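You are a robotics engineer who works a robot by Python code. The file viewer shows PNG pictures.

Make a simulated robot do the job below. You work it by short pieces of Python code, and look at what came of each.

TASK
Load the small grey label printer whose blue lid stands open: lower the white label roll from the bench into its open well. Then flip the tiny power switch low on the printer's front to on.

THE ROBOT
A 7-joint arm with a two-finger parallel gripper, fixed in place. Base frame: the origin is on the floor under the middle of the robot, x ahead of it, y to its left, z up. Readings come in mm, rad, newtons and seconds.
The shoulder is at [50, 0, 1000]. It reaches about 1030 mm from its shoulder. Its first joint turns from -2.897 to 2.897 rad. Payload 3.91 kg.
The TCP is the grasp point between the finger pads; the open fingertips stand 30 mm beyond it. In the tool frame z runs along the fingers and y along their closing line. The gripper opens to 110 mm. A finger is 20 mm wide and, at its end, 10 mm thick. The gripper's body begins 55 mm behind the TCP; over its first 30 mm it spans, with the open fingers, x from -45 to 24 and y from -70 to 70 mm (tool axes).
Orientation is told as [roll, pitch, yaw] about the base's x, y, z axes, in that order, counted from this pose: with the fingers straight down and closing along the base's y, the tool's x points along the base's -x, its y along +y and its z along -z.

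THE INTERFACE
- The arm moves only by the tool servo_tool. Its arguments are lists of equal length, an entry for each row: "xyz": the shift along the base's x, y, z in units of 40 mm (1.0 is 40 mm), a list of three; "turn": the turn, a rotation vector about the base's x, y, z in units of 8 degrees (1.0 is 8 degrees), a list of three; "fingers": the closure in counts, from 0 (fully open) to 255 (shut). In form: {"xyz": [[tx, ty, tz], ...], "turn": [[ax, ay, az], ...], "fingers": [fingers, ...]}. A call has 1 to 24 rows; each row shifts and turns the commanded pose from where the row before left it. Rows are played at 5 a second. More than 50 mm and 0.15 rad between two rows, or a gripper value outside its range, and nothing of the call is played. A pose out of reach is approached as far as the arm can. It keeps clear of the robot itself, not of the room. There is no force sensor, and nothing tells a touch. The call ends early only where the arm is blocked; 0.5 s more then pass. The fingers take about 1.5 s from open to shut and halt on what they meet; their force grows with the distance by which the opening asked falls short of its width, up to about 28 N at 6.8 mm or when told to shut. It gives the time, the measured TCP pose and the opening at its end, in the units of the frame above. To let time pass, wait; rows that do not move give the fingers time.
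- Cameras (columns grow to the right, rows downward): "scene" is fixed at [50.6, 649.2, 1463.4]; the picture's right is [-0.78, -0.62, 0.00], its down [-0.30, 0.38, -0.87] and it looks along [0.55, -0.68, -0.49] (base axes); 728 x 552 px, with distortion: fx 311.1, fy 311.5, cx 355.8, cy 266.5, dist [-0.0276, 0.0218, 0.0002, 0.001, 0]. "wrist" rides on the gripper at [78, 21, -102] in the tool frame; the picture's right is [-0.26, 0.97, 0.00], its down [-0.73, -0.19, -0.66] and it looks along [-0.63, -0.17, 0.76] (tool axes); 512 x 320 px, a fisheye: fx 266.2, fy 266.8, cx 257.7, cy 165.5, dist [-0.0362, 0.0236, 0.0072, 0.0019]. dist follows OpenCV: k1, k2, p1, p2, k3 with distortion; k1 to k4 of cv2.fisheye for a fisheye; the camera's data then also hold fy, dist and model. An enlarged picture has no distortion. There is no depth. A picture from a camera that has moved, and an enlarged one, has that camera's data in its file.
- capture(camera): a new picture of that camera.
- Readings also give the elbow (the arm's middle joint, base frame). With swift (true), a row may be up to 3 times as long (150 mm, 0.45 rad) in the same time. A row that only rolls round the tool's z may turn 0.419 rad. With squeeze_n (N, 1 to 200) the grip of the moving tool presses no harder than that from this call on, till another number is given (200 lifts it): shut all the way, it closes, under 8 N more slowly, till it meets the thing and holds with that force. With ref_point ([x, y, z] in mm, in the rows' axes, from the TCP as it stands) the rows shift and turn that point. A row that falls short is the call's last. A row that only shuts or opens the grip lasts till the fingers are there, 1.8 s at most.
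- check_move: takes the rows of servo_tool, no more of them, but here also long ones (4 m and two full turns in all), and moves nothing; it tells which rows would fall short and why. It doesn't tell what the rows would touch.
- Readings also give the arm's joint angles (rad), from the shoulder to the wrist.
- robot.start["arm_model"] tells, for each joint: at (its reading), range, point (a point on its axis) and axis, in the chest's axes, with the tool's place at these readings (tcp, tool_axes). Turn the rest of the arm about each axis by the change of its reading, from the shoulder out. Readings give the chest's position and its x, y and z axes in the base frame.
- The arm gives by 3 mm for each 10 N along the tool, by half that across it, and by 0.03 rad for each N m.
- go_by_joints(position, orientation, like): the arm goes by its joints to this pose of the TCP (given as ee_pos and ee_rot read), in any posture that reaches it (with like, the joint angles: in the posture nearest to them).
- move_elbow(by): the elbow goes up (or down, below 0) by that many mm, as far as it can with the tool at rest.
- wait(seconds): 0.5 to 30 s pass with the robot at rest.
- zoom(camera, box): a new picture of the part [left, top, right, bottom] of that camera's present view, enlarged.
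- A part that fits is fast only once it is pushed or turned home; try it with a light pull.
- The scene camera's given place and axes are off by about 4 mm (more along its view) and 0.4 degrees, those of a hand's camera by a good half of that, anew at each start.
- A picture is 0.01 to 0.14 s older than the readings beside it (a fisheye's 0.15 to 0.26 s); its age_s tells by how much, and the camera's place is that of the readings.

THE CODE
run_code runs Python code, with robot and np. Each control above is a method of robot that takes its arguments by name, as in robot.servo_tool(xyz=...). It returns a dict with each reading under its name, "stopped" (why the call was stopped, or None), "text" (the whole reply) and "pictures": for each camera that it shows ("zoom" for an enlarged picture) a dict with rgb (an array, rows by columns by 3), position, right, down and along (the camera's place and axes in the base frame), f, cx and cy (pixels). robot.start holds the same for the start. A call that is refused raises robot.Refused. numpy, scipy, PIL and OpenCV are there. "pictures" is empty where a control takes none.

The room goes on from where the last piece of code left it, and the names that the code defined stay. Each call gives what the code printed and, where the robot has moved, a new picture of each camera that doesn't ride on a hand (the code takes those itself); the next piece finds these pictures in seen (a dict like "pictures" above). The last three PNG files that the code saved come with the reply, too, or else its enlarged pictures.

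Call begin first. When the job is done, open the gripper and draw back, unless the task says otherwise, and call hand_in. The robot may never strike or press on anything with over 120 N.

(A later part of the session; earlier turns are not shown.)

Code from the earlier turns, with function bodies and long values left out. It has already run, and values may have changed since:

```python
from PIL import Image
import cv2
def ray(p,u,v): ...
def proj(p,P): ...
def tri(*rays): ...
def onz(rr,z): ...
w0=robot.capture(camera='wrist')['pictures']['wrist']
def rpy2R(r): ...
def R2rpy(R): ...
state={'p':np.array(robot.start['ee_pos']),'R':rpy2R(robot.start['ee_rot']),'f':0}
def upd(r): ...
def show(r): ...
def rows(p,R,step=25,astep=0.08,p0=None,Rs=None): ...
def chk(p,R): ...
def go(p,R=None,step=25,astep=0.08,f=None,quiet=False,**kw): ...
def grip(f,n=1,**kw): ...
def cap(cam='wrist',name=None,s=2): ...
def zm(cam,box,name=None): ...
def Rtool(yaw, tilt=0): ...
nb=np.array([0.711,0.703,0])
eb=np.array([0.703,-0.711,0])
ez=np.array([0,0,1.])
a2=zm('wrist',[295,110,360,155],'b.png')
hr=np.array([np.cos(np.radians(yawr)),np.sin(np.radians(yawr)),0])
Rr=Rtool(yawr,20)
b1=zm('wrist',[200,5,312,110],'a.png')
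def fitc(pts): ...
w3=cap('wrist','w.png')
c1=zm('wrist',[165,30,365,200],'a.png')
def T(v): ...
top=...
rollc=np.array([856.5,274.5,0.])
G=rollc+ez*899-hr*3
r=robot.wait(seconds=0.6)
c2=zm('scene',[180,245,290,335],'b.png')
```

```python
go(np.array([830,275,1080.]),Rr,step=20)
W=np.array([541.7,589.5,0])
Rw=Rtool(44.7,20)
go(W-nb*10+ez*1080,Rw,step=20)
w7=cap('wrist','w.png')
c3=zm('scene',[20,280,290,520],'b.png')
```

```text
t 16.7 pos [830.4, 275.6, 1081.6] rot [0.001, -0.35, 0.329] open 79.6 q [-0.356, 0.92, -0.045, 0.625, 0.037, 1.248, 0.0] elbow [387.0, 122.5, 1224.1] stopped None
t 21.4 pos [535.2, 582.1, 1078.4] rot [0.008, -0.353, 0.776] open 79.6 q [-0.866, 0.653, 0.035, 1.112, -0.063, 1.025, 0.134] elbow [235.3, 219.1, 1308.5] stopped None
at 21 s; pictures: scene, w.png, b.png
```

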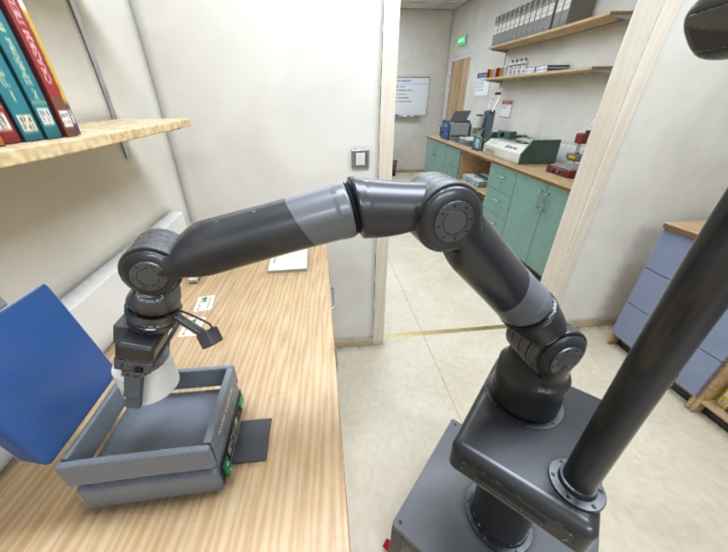

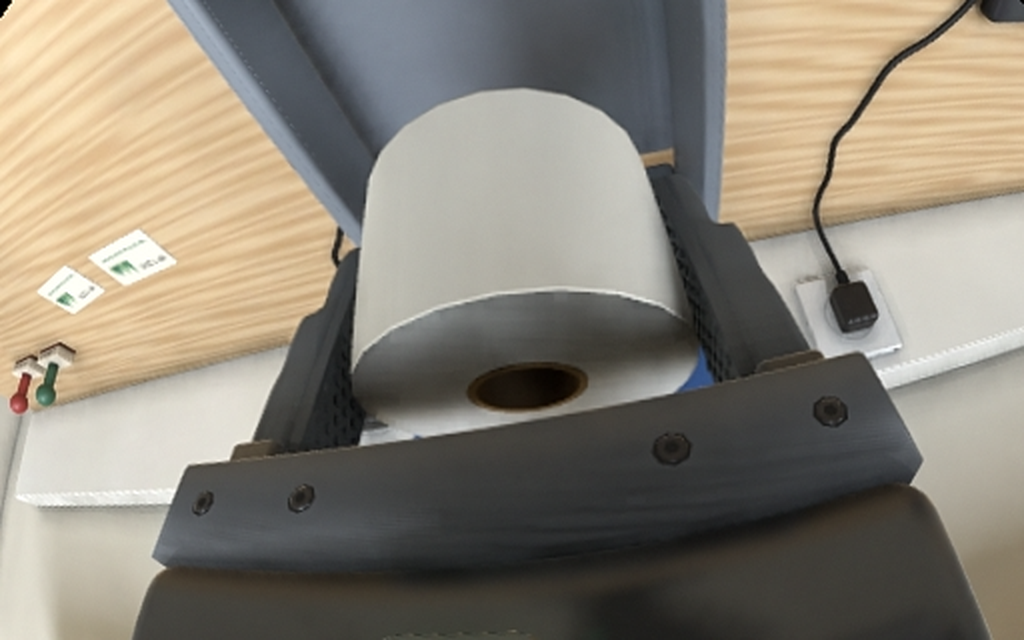

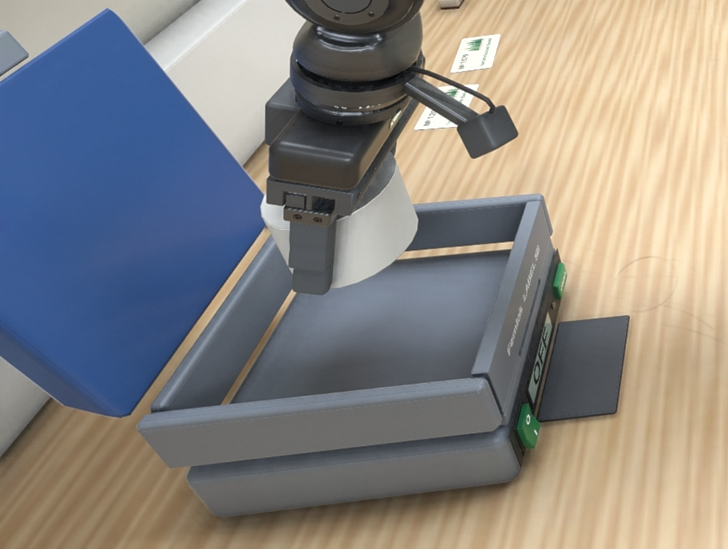

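```python
def NE(P): return np.array([P@nb,P@eb,P[2]]).round(1)
def onplane(rr,nrm,c):
    o,d=rr;return o+d*(c-o@nrm)/(d@nrm)
print('W',NE(W),'tcp',NE(state['p']))
for uv in [(225,517),(495,484)]: print('base bottom',NE(onz(ray(c3,*uv),860)))
for uv in [(139,421),(483,386),(541,195),(420,205),(153,408),(474,374),(527,202)]: print('rim',uv,NE(onz(ray(c3,*uv),983)))
for z in (915,920,925,930):
  print(z,'floor far edge',[NE(onz(ray(c3,*uv),z)) for uv in [(400,259),(510,250)]],'back edge',[NE(onz(ray(c3,*uv),z)) for uv in [(233,402),(292,297)]], 'wrist back edge',[NE(onz(ray(w7,u/2,v/2),z)) for u,v in [(642,153),(670,149)]], 'w0', [NE(onz(ray(w0,u/2,v/2),z)) for u,v in [(853,262),(936,172)]])
for uv in [(190,5),(340,215),(724,5),(720,215),(700,5),(700,160)]: print('wrim',NE(onz(ray(w7,uv[0]/2,uv[1]/2),983)))
d1=zm('scene',[60,440,180,520],'a.png')
d2=zm('wrist',[290,30,390,130],'b.png')
```

```text
W [799.6 -38.3   0. ] tcp [ 789.7  -37.6 1078.4]
base bottom [ 901.  -124.7  860. ]
base bottom [ 710.5 -123.2  860. ]
rim (139, 421) [ 907.1 -122.8  983. ]
rim (483, 386) [ 691.7 -122.6  983. ]
rim (541, 195) [693.2  47.6 983. ]
rim (420, 205) [795.6  46.9 983. ]
rim (153, 408) [ 903.9 -114.8  983. ]
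rim (474, 374) [ 700.4 -113.4  983. ]
rim (527, 202) [703.5  40.6 983. ]
915 floor far edge [array([831.9,  49.1, 915. ]), array([734.2,  48.8, 915. ])] back edge [array([904.9, -72.4, 915. ]), array([909.3,  18. , 915. ])] wrist back edge [array([ 906.4, -103.4,  915. ]), array([ 907.4, -121.1,  915. ])] w0 [array([914.4,  35.7, 915. ]), array([ 915.8, -118.8,  915. ])]
920 floor far edge [array([828.9,  44.8, 920. ]), array([732.1,  44.4, 920. ])] back edge [array([901.2, -75.6, 920. ]), array([905.4,  13.9, 920. ])] wrist back edge [array([ 901.5, -102.5,  920. ]), array([ 902.6, -119.8,  920. ])] w0 [array([909. ,  35.2, 920. ]), array([ 910.5, -117.6,  920. ])]
925 floor far edge [array([825.8,  40.5, 925. ]), array([729.9,  40.1, 925. ])] back edge [array([897.4, -78.8, 925. ]), array([901.7,   9.9, 925. ])] wrist back edge [array([ 896.6, -101.5,  925. ]), array([ 897.7, -118.4,  925. ])] w0 [array([903.6,  34.6, 925. ]), array([ 905.1, -116.5,  925. ])]
930 floor far edge [array([822.7,  36.1, 930. ]), array([727.7,  35.8, 930. ])] back edge [array([893.7, -82.1, 930. ]), array([897.8,   5.8, 930. ])] wrist back edge [array([ 891.8, -100.6,  930. ]), array([ 892.8, -117.1,  930. ])] w0 [array([898.2,  34.2, 930. ]), array([ 899.7, -115.2,  930. ])]
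wrim [714.3  42.8 983. ]
wrim [831.1  44.5 983. ]
wrim [ 773.9 -126.6  983. ]
wrim [ 893.1 -128.8  983. ]
wrim [ 772.8 -117.5  983. ]
wrim [ 850.9 -116.7  983. ]
at 21 s; pictures: a.png, b.png
```

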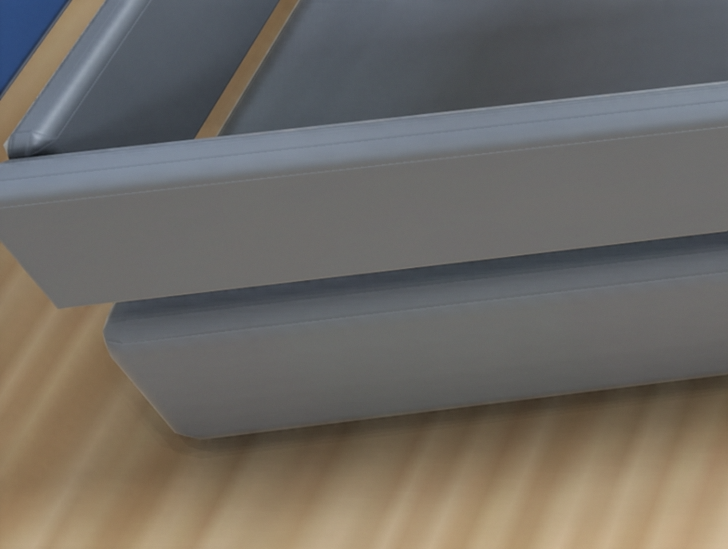

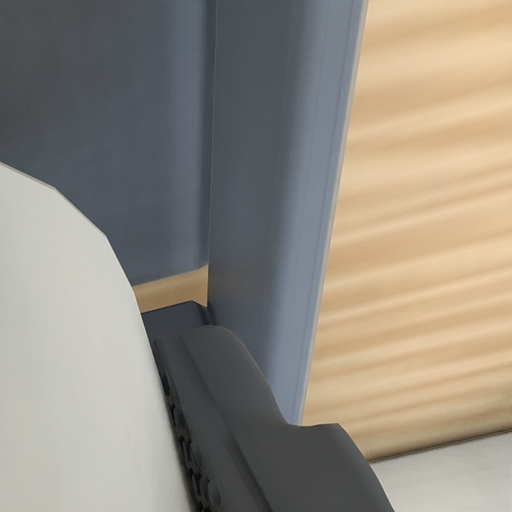

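```python
for e in (-123,-125,-127):
    print(e,[NE(onplane(ray(d1,*uv),eb,e)) for uv in [(400,415),(400,316),(400,268),(400,163)]])
# front panel top etc
for uv in [(325,327),(195,353),(370,340),(345,372),(360,410),(366,430)]:
    print(uv,[NE(onplane(ray(a2,*uv),nb,n)) for n in (686,690)])
```

```text
-123 [array([ 853. , -123. ,  857.4]), array([ 836.4, -123. ,  905.9]), array([ 828.9, -123. ,  928. ]), array([ 813.4, -123. ,  973.3])]
-125 [array([ 850.6, -125. ,  861.4]), array([ 834.1, -125. ,  909.6]), array([ 826.7, -125. ,  931.5]), array([ 811.3, -125. ,  976.6])]
-127 [array([ 848.2, -127. ,  865.4]), array([ 831.9, -127. ,  913.2]), array([ 824.5, -127. ,  935. ]), array([ 809.2, -127. ,  979.8])]
(325, 327) [array([ 686. , -112.1,  918.1]), array([ 690. , -113.1,  913. ])]
(195, 353) [array([686. , -90. , 918.2]), array([690. , -90.5, 913.1])]
(370, 340) [array([ 686. , -118.2,  923.9]), array([ 690. , -119.3,  919. ])]
(345, 372) [array([ 686. , -112.4,  931. ]), array([ 690. , -113.4,  926.2])]
(360, 410) [array([ 686. , -112.4,  941.1]), array([ 690. , -113.4,  936.5])]
(366, 430) [array([ 686. , -112.1,  946.2]), array([ 690. , -113.1,  941.7])]
at 21 s; pictures: none, as the robot has not moved
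```

```python
Wt=nb*795+eb*(-38.5)
go(Wt+ez*1010,Rw,step=15)
go(Wt+ez*968,Rw,step=10)
w8=cap('wrist','w.png')
c4=zm('scene',[80,360,240,480],'b.png')
```

```text
t 22.8 pos [538.0, 585.8, 1010.9] rot [-0.001, -0.352, 0.78] open 79.6 q [-0.869, 0.698, 0.03, 1.206, -0.075, 0.888, 0.148] elbow [242.9, 230.2, 1294.5] stopped None
t 24.2 pos [537.8, 585.7, 966.8] rot [-0.001, -0.352, 0.78] open 79.6 q [-0.871, 0.733, 0.028, 1.257, -0.08, 0.803, 0.155] elbow [246.9, 237.1, 1287.5] stopped None
at 24 s; pictures: scene, w.png, b.png
```

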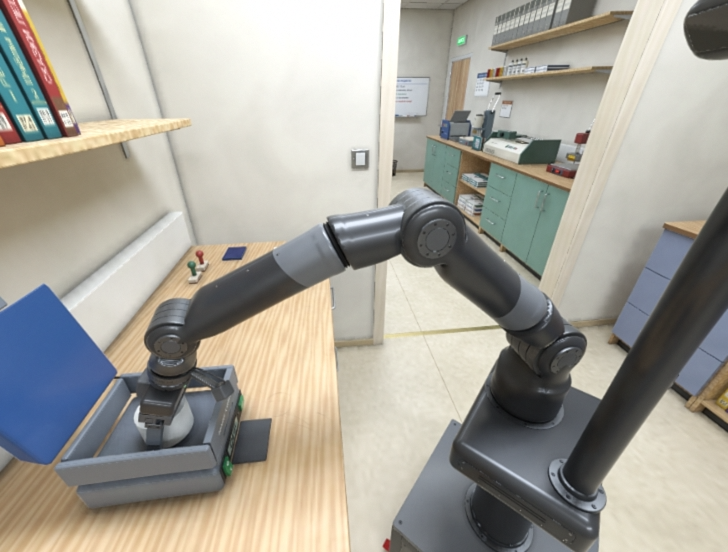

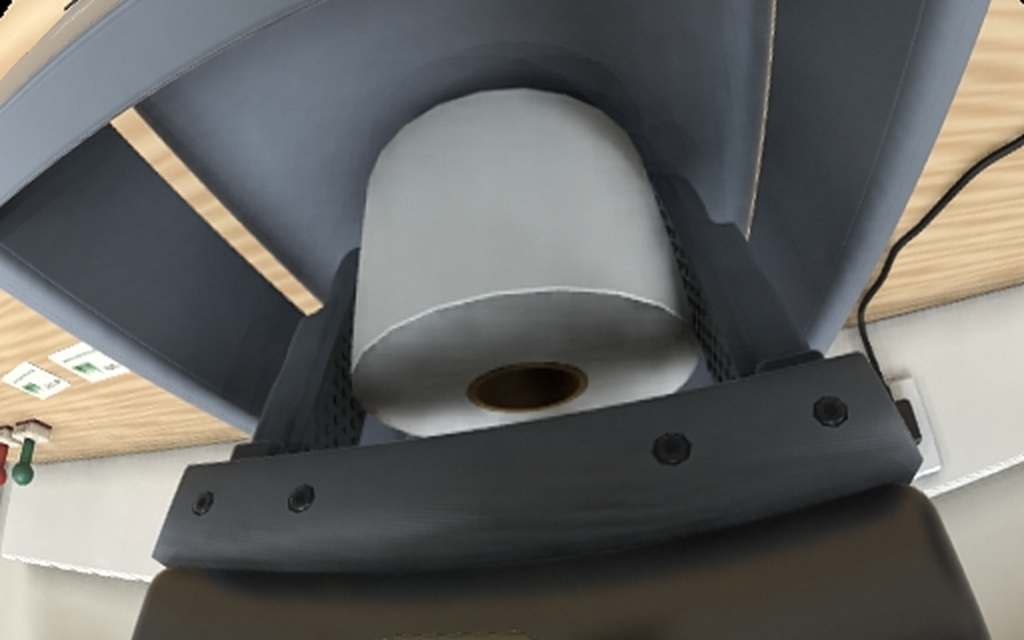

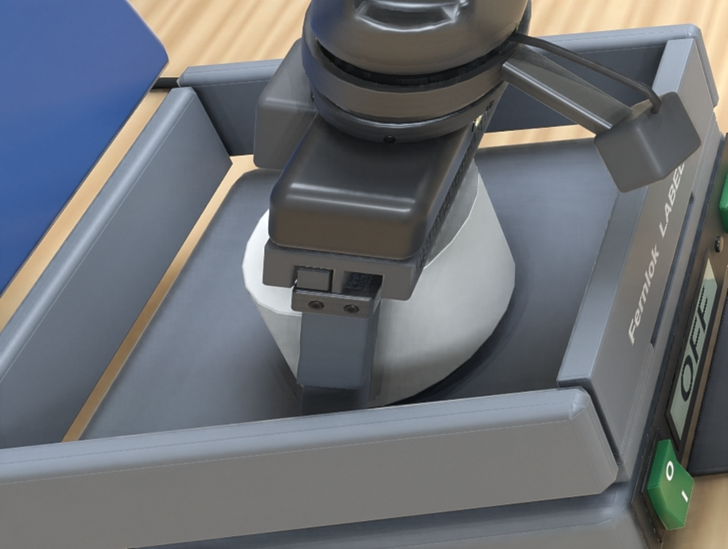

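```python
def rel(d,n=1,turn=(0,0,0),**kw):
    d=np.array(d,float)
    r=robot.servo_tool(xyz=[list(d/40/n)]*n,turn=[list(np.array(turn)/8/n)]*n,fingers=[state['f']]*n,**kw);upd(r);return r
ims=[]
for i in range(4):
    r=rel([0,0,-2]); r=robot.wait(seconds=0.5);upd(r);show(r)
    ims.append(zm('wrist',[200,10,310,110])['rgb'])
Image.fromarray(np.vstack([np.hstack(ims[:2]),np.hstack(ims[2:])])).save('a.png')
c4=zm('scene',[80,360,240,480],'b.png')
```

```text
t 25.2 pos [538.4, 586.7, 964.7] rot [-0.001, -0.352, 0.78] open 79.6 q [-0.871, 0.735, 0.028, 1.258, -0.082, 0.801, 0.155] elbow [252.2, 236.5, 1285.0] stopped None
t 26.2 pos [537.6, 586.3, 962.5] rot [-0.001, -0.352, 0.78] open 79.6 q [-0.871, 0.737, 0.028, 1.258, -0.082, 0.798, 0.157] elbow [248.5, 237.9, 1284.0] stopped None
t 27.2 pos [536.2, 585.4, 961.6] rot [-0.001, -0.352, 0.78] open 79.6 q [-0.871, 0.737, 0.028, 1.264, -0.082, 0.792, 0.157] elbow [249.7, 237.7, 1286.4] stopped None
t 28.2 pos [538.1, 587.1, 958.8] rot [-0.001, -0.352, 0.78] open 79.6 q [-0.871, 0.738, 0.028, 1.265, -0.082, 0.789, 0.157] elbow [249.7, 237.7, 1286.4] stopped None
at 28 s; pictures: scene, a.png, b.png
```

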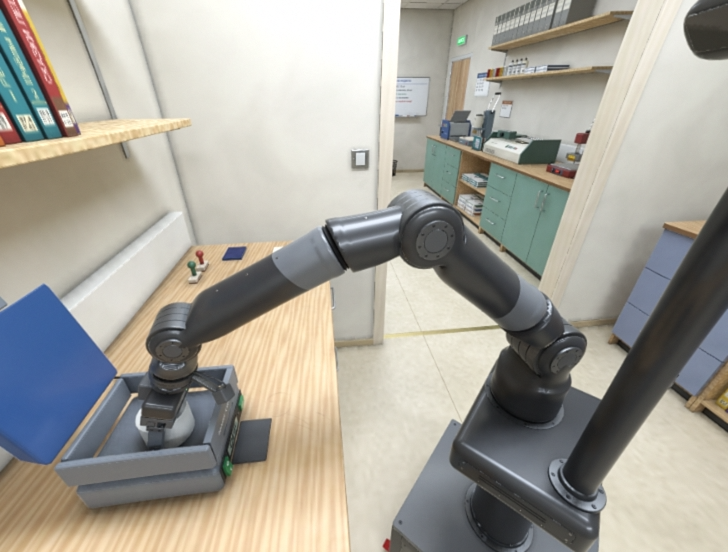

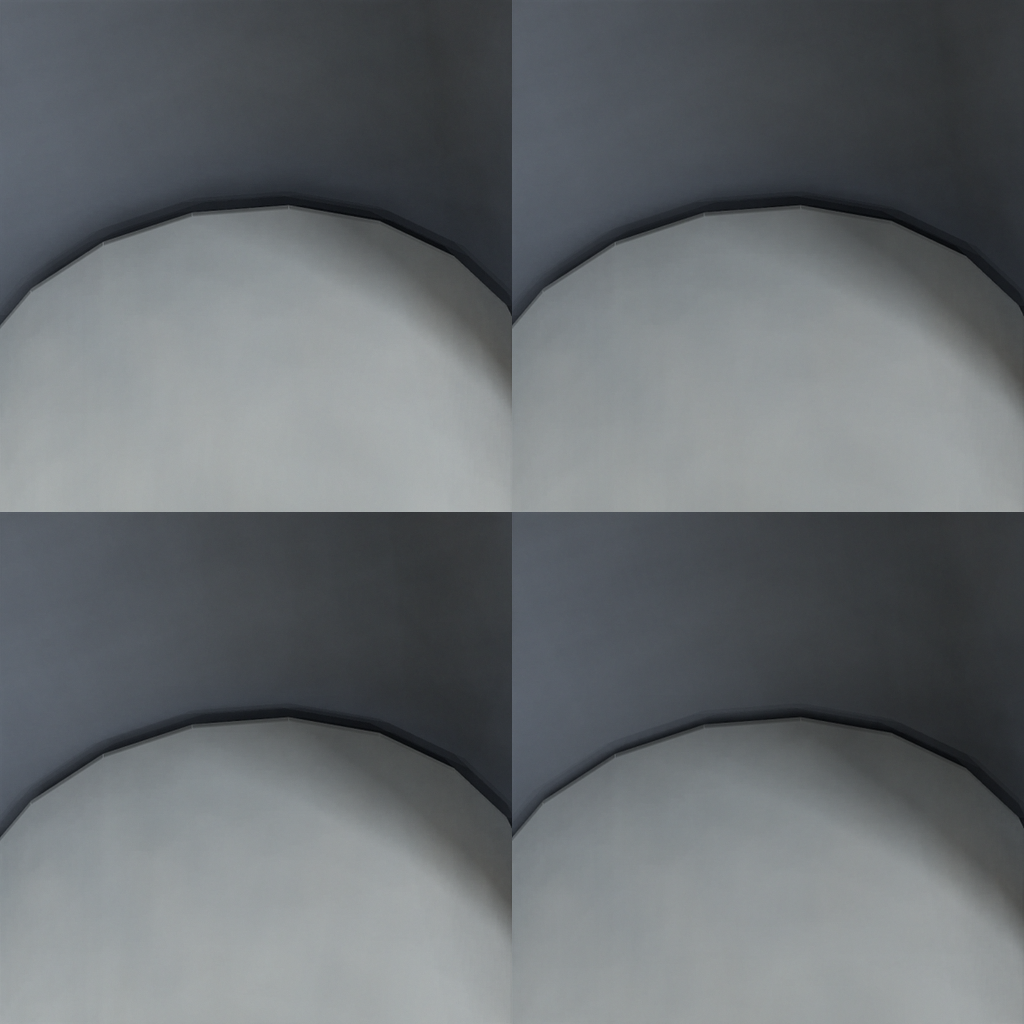

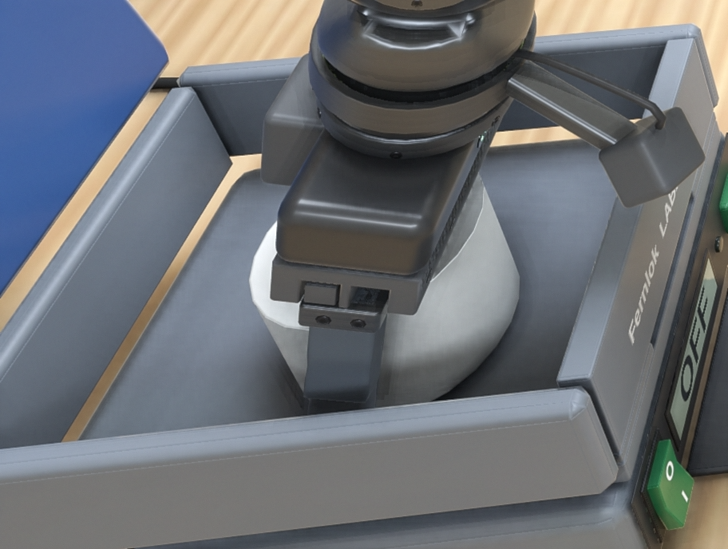

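```python
def shift(a,b,box):
    l,t,r_,bt=box
    A=cv2.cvtColor(a,cv2.COLOR_RGB2GRAY).astype(np.float32);B=cv2.cvtColor(b,cv2.COLOR_RGB2GRAY).astype(np.float32)
    res=cv2.matchTemplate(B[max(t-20,0):bt+20,max(l-20,0):r_+20],A[t:bt,l:r_],cv2.TM_CCOEFF_NORMED)
    res=cv2.resize(res,None,fx=8,fy=8,interpolation=cv2.INTER_CUBIC)
    _,m,_,loc=cv2.minMaxLoc(res)
    return round((loc[0]+.5)/8-.5-min(l,20),2),round((loc[1]+.5)/8-.5-min(t,20),2),round(m,2)
prev=c4['rgb'];ims=[]
for i in range(2):
    r=rel([0,0,-1.5]); r=robot.wait(seconds=0.5);upd(r);show(r)
    c=zm('scene',[80,360,240,480])['rgb']
    print('roll',shift(prev,c,(490,270,535,340)),'hand',shift(prev,c,(290,270,400,335)));prev=c
    ims.append(zm('wrist',[200,10,310,110])['rgb'])
Image.fromarray(np.hstack(ims)).save('a.png');Image.fromarray(c).save('b.png')
```

```text
t 29.2 pos [537.5, 586.7, 957.0] rot [-0.001, -0.352, 0.78] open 79.6 q [-0.871, 0.74, 0.028, 1.265, -0.082, 0.787, 0.157] elbow [249.6, 240.2, 1281.8] stopped None
roll (-0.31, 1.56, 1.0) hand (0.19, 2.56, 0.99)
t 30.1 pos [537.2, 586.3, 957.6] rot [-0.001, -0.35, 0.78] open 79.6 q [-0.871, 0.742, 0.028, 1.264, -0.082, 0.789, 0.157] elbow [249.6, 240.2, 1281.8] stopped None
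roll (-0.31, 0.31, 1.0) hand (-0.44, 0.44, 0.99)
at 30 s; pictures: scene, a.png, b.png
```

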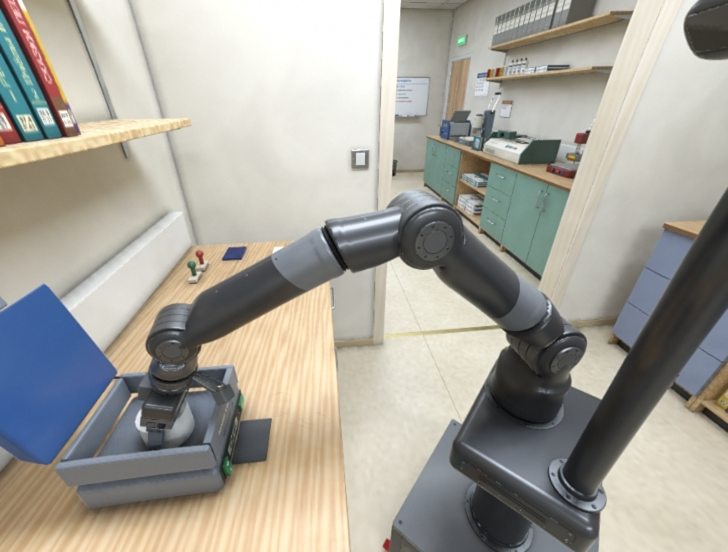

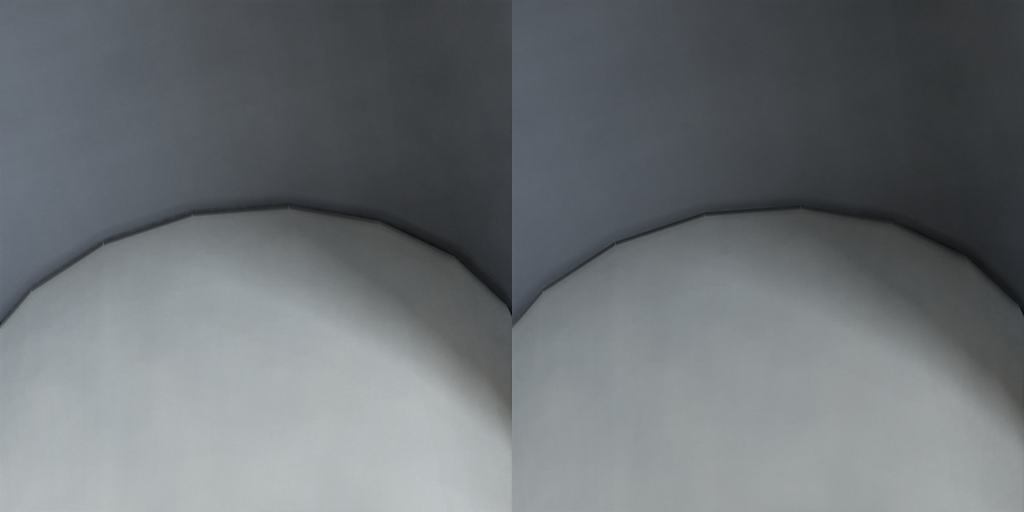

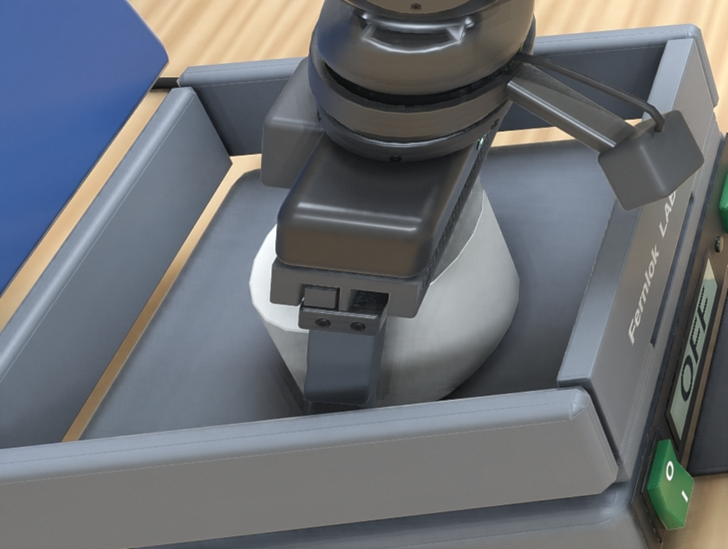

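```python
grip(28)
r=robot.wait(seconds=0.5);upd(r);show(r)
cap('wrist','a.png')
if r['opening']>92:
    go(state['p']+ez*30,Rw,step=10)
    go(state['p']+ez*80-nb*30,Rw,step=20)
w9=cap('wrist','w.png')
c5=zm('scene',[20,280,290,520],'b.png')
```

```text
t 30.8 pos [539.2, 586.6, 955.6] rot [0.0, -0.35, 0.78] open 97.6 q [-0.871, 0.744, 0.028, 1.264, -0.082, 0.787, 0.157] elbow [251.1, 241.3, 1283.0] stopped None
t 31.3 pos [539.2, 586.6, 955.7] rot [-0.001, -0.35, 0.78] open 97.6 q [-0.871, 0.744, 0.028, 1.264, -0.082, 0.787, 0.157] elbow [251.1, 241.3, 1283.0] stopped None
t 32.4 pos [538.5, 586.5, 986.4] rot [-0.001, -0.35, 0.78] open 97.6 q [-0.867, 0.717, 0.031, 1.232, -0.08, 0.845, 0.152] elbow [249.0, 234.1, 1287.5] stopped None
t 33.7 pos [517.4, 564.1, 1065.4] rot [-0.001, -0.35, 0.78] open 97.6 q [-0.866, 0.588, 0.04, 1.255, -0.079, 0.951, 0.15] elbow [221.8, 203.3, 1329.8] stopped None
at 34 s; pictures: scene, a.png, w.png, b.png
```

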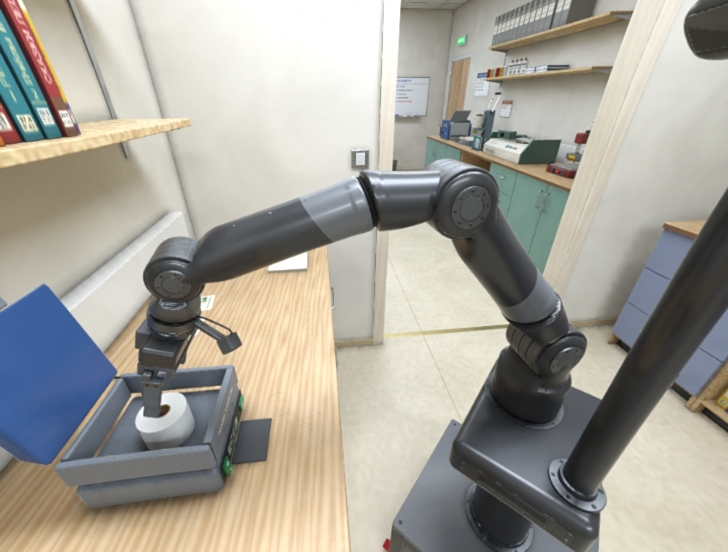

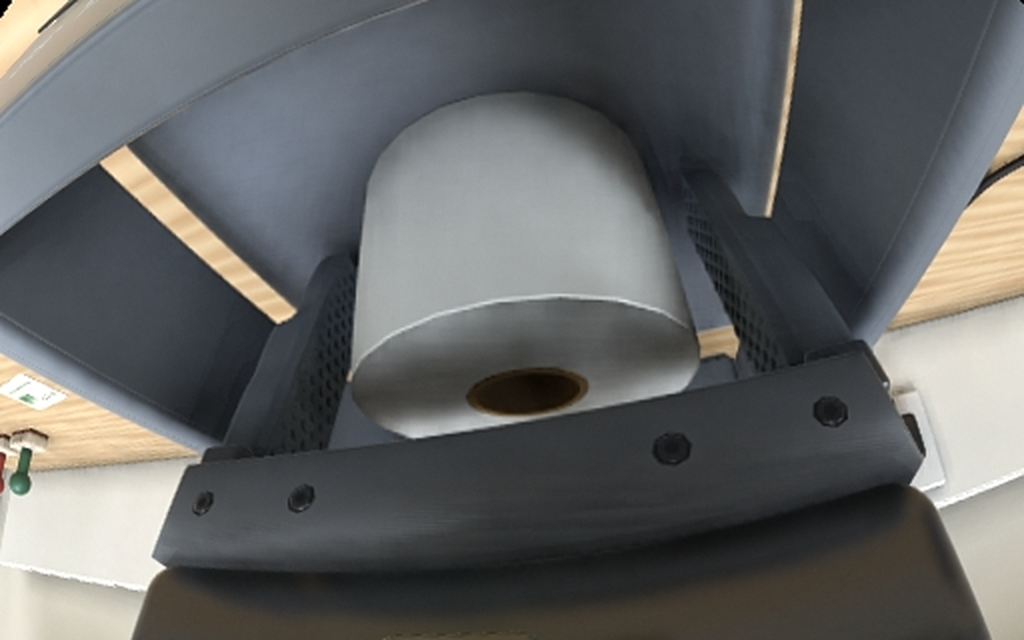

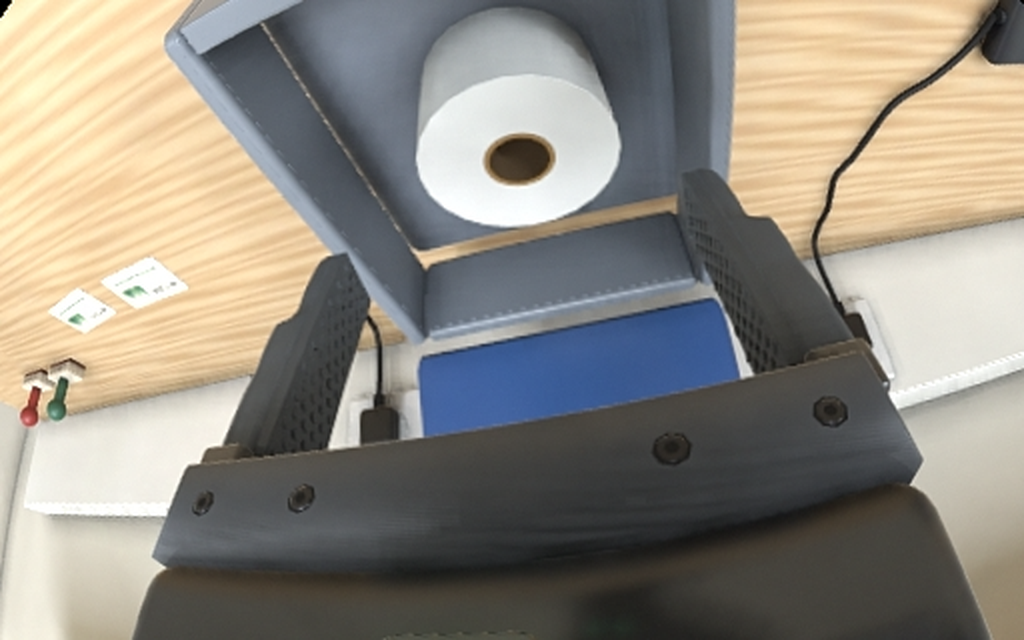

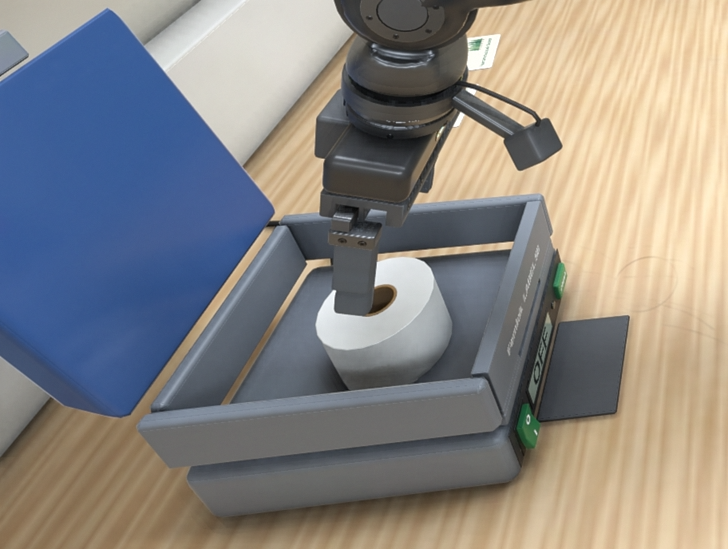

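```python
def B(n,e,z):
    M=np.array([nb[:2],eb[:2]]);xy=np.linalg.solve(M,[n,e]);return np.array([xy[0],xy[1],z])
Rs=Rtool(44.7,40)
edge=np.array([-10,0,30.])
def tcp_for(Pedge,R=Rs): return Pedge-R@edge
print(NE(tcp_for(B(681,-102,885))))
go(B(590,-90,1065),Rtool(44.7,30),step=25)
chk(tcp_for(B(690,-102,885)),Rs)
go(tcp_for(B(630,-102,935)),Rs,step=20)
w10=cap('wrist','w.png')
u,v=proj(w10,B(683,-102,895));print(u,v)
e1=zm('wrist',[u-45,v-45,u+45,v+45],'a.png')
e2=zm('scene',[185,410,305,500],'b.png')
```

```text
[ 654.1 -102.   901.6]
t 35.9 pos [355.2, 479.9, 1064.7] rot [-0.005, -0.523, 0.781] open 97.6 q [-1.045, 0.154, 0.009, 1.941, -0.265, 0.559, 0.464] elbow [102.4, 89.7, 1408.3] stopped None
every row is in reach
t 37.4 pos [358.5, 497.1, 951.1] rot [0.009, -0.691, 0.776] open 97.6 q [-1.477, 0.344, -0.456, 2.119, -0.77, 0.065, 1.07] elbow [84.9, 172.0, 1381.6] stopped None
262.4557837533175 107.40231712322496
at 37 s; pictures: scene, w.png, a.png, b.png
```

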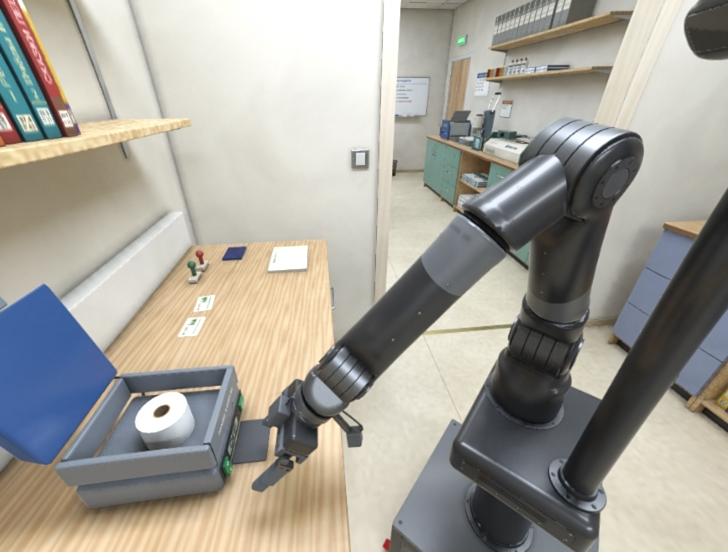

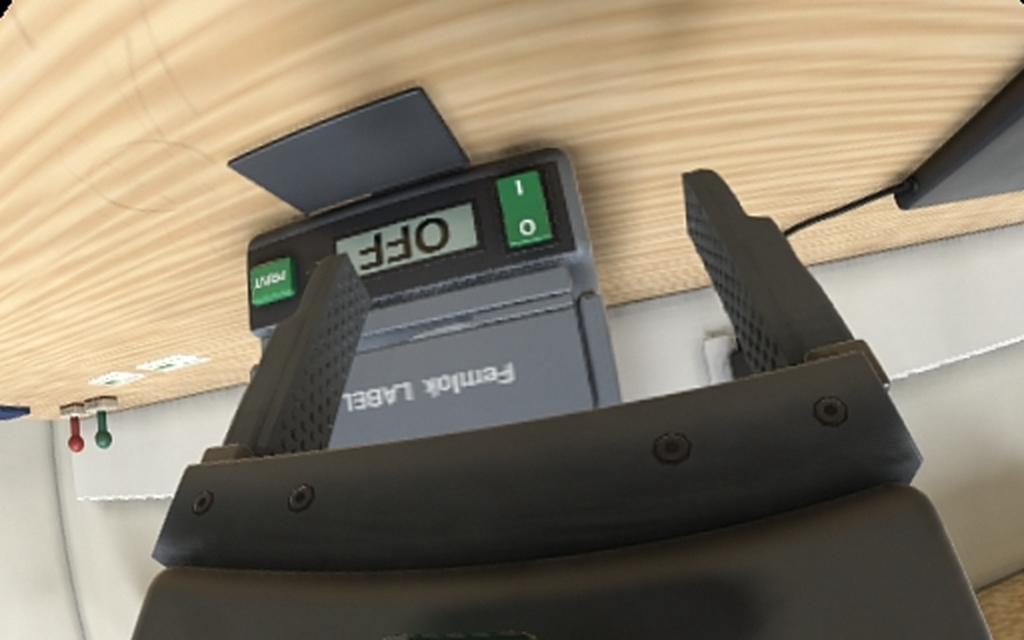

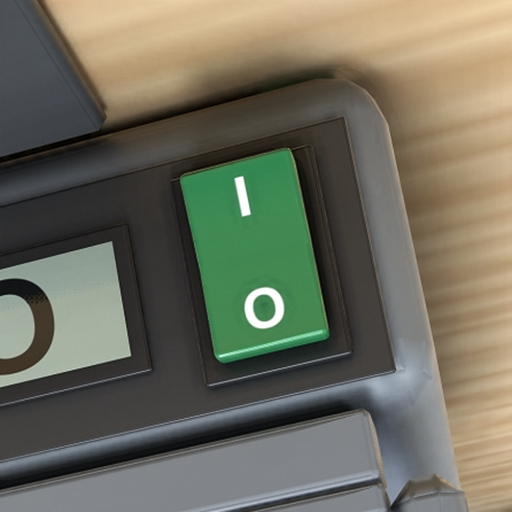

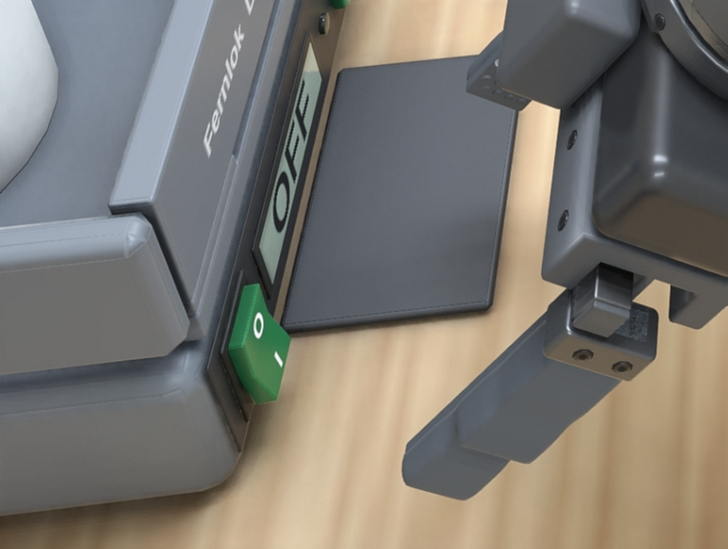

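```python
for nm,r1,r2,r3 in [('I',(242,196),(278,359),(228,222)),('O',(264,308),(258,325),(248,287)),('lowL',(292,149),(276,400),(269,194)),('lowR',(180,175),(291,338),(173,213)),('upL',(328,331),(245,350),(305,299)),('upR',(216,357),(259,285),(202,319))]:
    A=tri(ray(e1,*r1),ray(e2,*r2));A2=tri(ray(e1,*r1),ray(a2,*r3));A3=tri(ray(e1,*r1),ray(e2,*r2),ray(a2,*r3))
    print(nm,NE(A[0]),A[1],NE(A2[0]),A2[1],NE(A3[0]),A3[1])
h=97.6/2
for v in [(10,h,30),(-10,h,30),(10,h+10,30),(-10,h+10,30)]: print(v,proj(e2,T(v)).round())
Rs=Rtool(44.7,30)
grip(255,squeeze_n=15)
go(tcp_for(B(645,-102,915),Rs),Rs,step=12,astep=0.04)
w11=cap('wrist','w.png')
e3=zm('scene',[185,410,305,500],'b.png')
u,v=proj(w11,B(680,-102,890));print(u,v)
e4=zm('wrist',[u-55,v-45,u+55,v+65],'a.png')
```

```text
I [ 681.3 -101.7  883.3] [0.6, 0.6] [ 686.  -102.2  880.9] [0.6, 0.6] [ 682.2 -101.9  883.8] [1.2, 1.1, 1.8]
O [ 683.5 -101.6  901.1] [0.7, 0.7] [ 688.3 -102.1  899.1] [0.6, 0.6] [ 684.5 -101.8  901.7] [1.2, 1.2, 1.8]
lowL [ 680.6 -110.5  878.2] [0.8, 0.8] [ 685.7 -111.2  875.3] [0.4, 0.4] [ 681.6 -110.7  878.6] [1.3, 1.1, 1.7]
lowR [680.8 -92.8 877.5] [0.6, 0.6] [685.4 -93.1 875.1] [0.6, 0.6] [681.7 -92.9 878. ] [1.2, 1.1, 1.8]
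upL [ 683.6 -110.9  906.8] [0.2, 0.2] [ 689.2 -111.2  904.9] [0.4, 0.4] [ 685.  -110.8  907.2] [0.9, 1.4, 2.0]
upR [684.3 -93.  906.6] [0.4, 0.4] [689.  -93.  904.9] [0.4, 0.4] [685.4 -92.9 907. ] [0.9, 1.1, 1.7]
(10, 48.8, 30) [460. 447.]
(-10, 48.8, 30) [392. 428.]
(10, 58.8, 30) [454. 489.]
(-10, 58.8, 30) [384. 470.]
t 41.8 pos [355.9, 496.2, 952.5] rot [0.007, -0.691, 0.779] open 0.0 q [-1.477, 0.342, -0.456, 2.119, -0.766, 0.066, 1.065] elbow [85.3, 172.1, 1381.6] stopped None
t 43.4 pos [371.2, 509.2, 935.5] rot [-0.004, -0.524, 0.782] open 0.0 q [-1.031, 0.391, 0.03, 1.983, -0.536, 0.3, 0.75] elbow [150.5, 167.0, 1375.0] stopped None
265.27993505975746 122.62048258065116
at 43 s; pictures: scene, w.png, b.png, a.png
```

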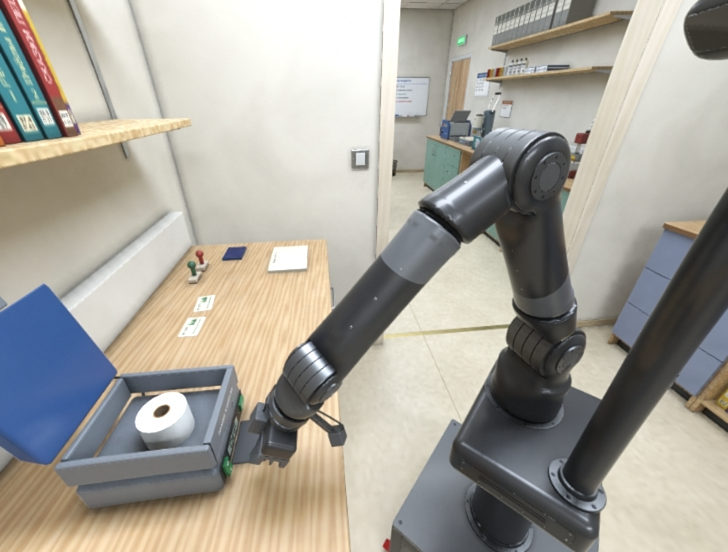

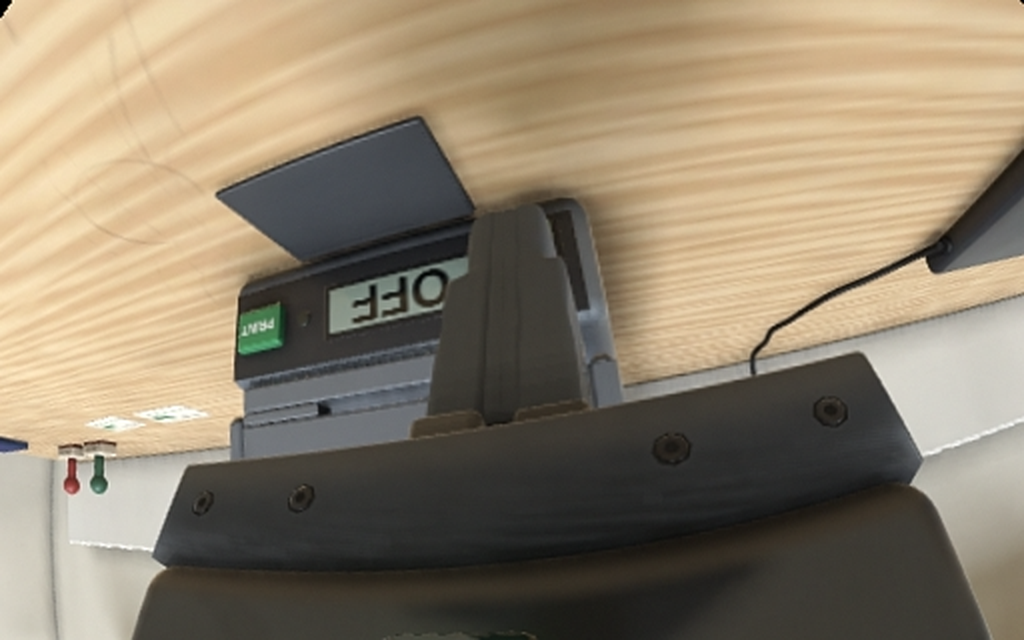

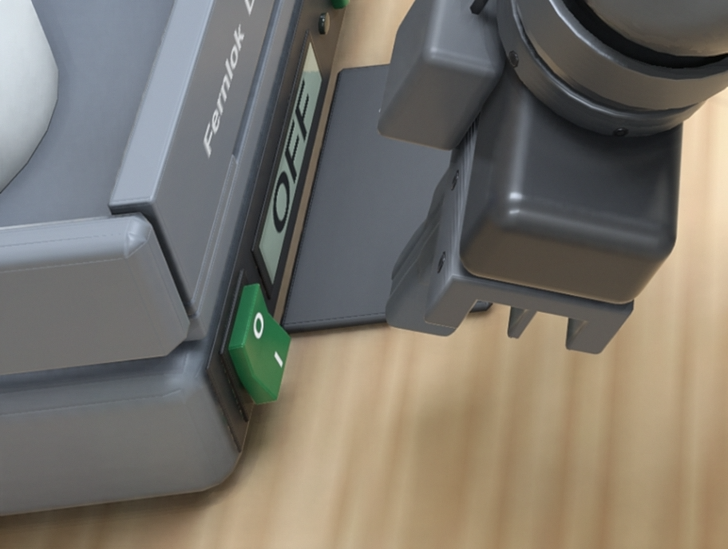

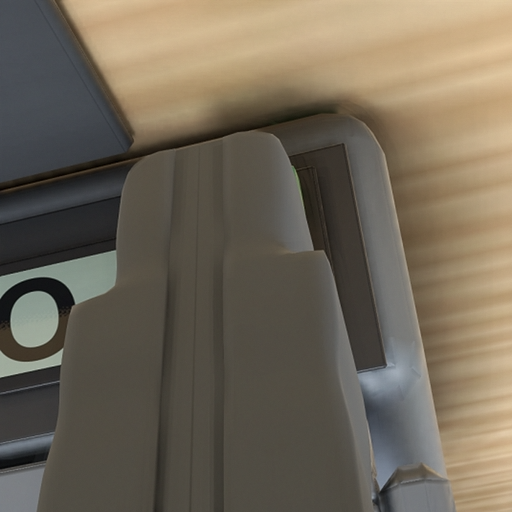

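```python
go(tcp_for(B(655,-102,882),Rs),Rs,step=10,astep=0.04)
go(tcp_for(B(670,-102,882),Rs),Rs,step=6,astep=0.04)
print('edge',NE(T(edge)))
w12=cap('wrist','w.png')
e5=zm('scene',[185,410,305,500],'b.png')
for v in [(10,10,30),(-10,10,30),(-10,-10,30),(-45,0,-55)]: print(v,proj(e5,T(v)).round(),NE(T(v)))
u,v=proj(w12,B(680,-102,885));print(u,v)
e6=zm('wrist',[u-55,v-55,u+55,v+55],'a.png')
```

```text
t 44.8 pos [378.2, 517.4, 901.9] rot [-0.004, -0.524, 0.782] open 0.0 q [-1.075, 0.461, -0.028, 1.972, -0.571, 0.237, 0.798] elbow [160.4, 197.0, 1358.6] stopped None
t 45.8 pos [387.9, 527.0, 904.6] rot [0.004, -0.524, 0.776] open 0.0 q [-1.035, 0.482, 0.009, 1.93, -0.55, 0.253, 0.764] elbow [166.9, 199.8, 1354.1] stopped None
edge [ 669.9 -102.   883.6]
(10, 10, 30) [377. 406.] [ 652.6 -112.1  873.7]
(-10, 10, 30) [309. 394.] [ 670.  -112.   883.7]
(-10, -10, 30) [325. 322.] [669.9 -92.  883.6]
(-45, 0, -55) [301. 165.] [ 657.7 -101.7  974.7]
263.97549023138146 143.90736350654566
at 46 s; pictures: scene, w.png, b.png, a.png
```

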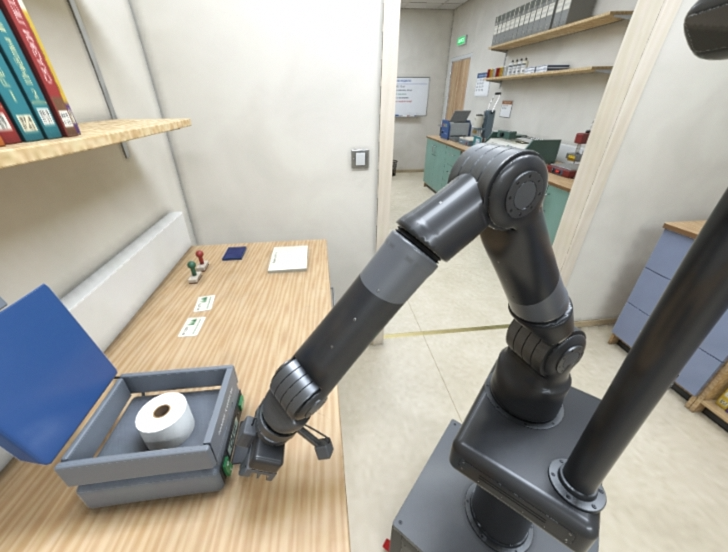

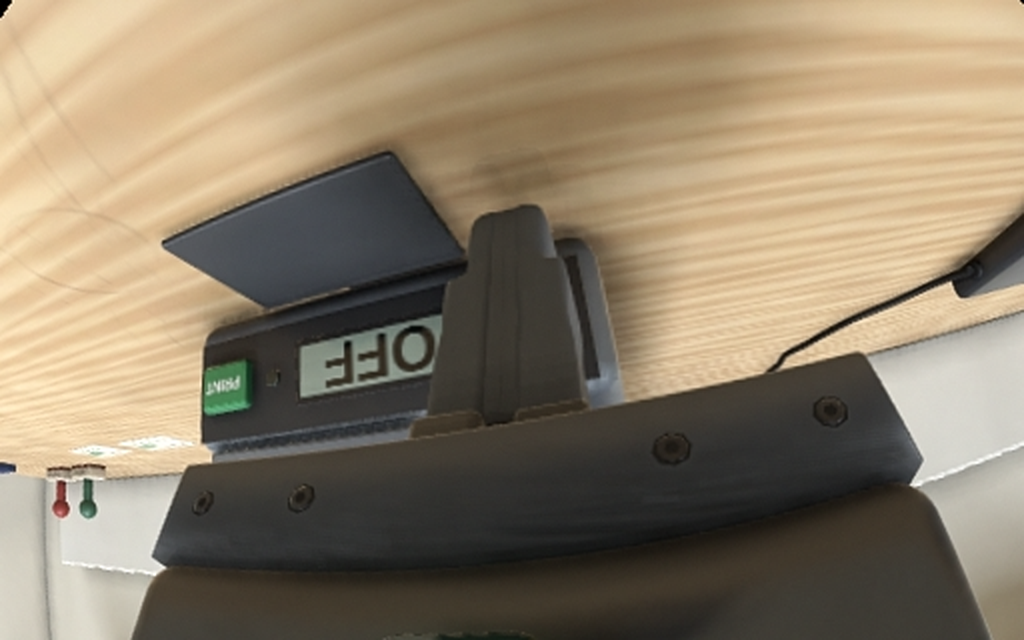

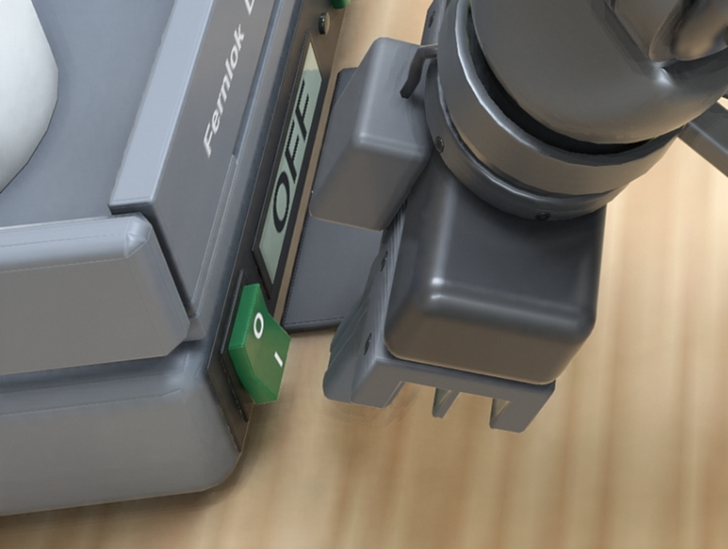

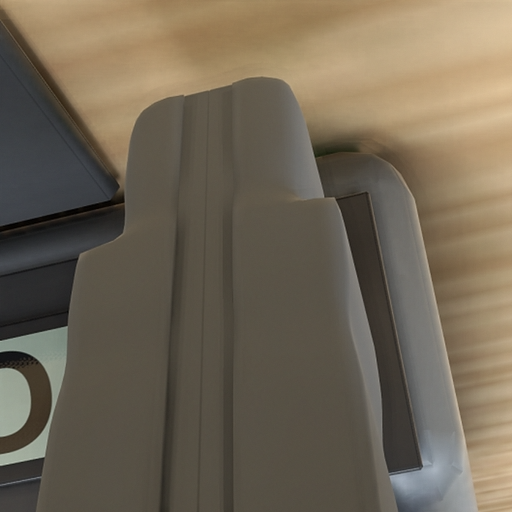

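```python
rel([0,0,-1.5]); rel(nb*10,n=3)
ref=zm('scene',[185,410,305,500])['rgb']
def dispdiff(a,b):
    m=np.zeros(a.shape[:2],np.uint8);cv2.fillPoly(m,[np.array([(309,50),(318,80),(272,275),(262,247)])],1)
    A=cv2.GaussianBlur(a.astype(np.float32),(5,5),0);Bb=cv2.GaussianBlur(b.astype(np.float32),(5,5),0)
    return round(float(np.abs(A-Bb)[m>0].mean()),1)
print('edge',NE(T(edge)),dispdiff(ref,e5['rgb']))
ims=[ref[200:470,170:420]]
for i in range(3):
    rel(nb*2); r=robot.wait(seconds=0.5);upd(r)
    c=zm('scene',[185,410,305,500])['rgb']; ims.append(c[200:470,170:420])
    dd=dispdiff(ref,c); sh=shift(ref,c,(90,180,200,370))
    print('edge',NE(T(edge)),r['ee_rot'],dd,sh)
    if dd>12 or abs(sh[0])>1.5: break
Image.fromarray(np.hstack(ims)).save('a.png');Image.fromarray(c).save('b.png')
w13=cap('wrist','w.png')
```

```text
edge [ 679.8 -102.8  883.2] 15.5
edge [ 680.7 -101.5  881.5] [0.004, -0.527, 0.778] 11.5 (-0.06, 0.06, 1.0)
edge [ 682.8 -101.5  882.5] [0.004, -0.527, 0.778] 15.8 (-0.06, 0.06, 0.99)
at 50 s; pictures: scene, a.png, b.png, w.png
```

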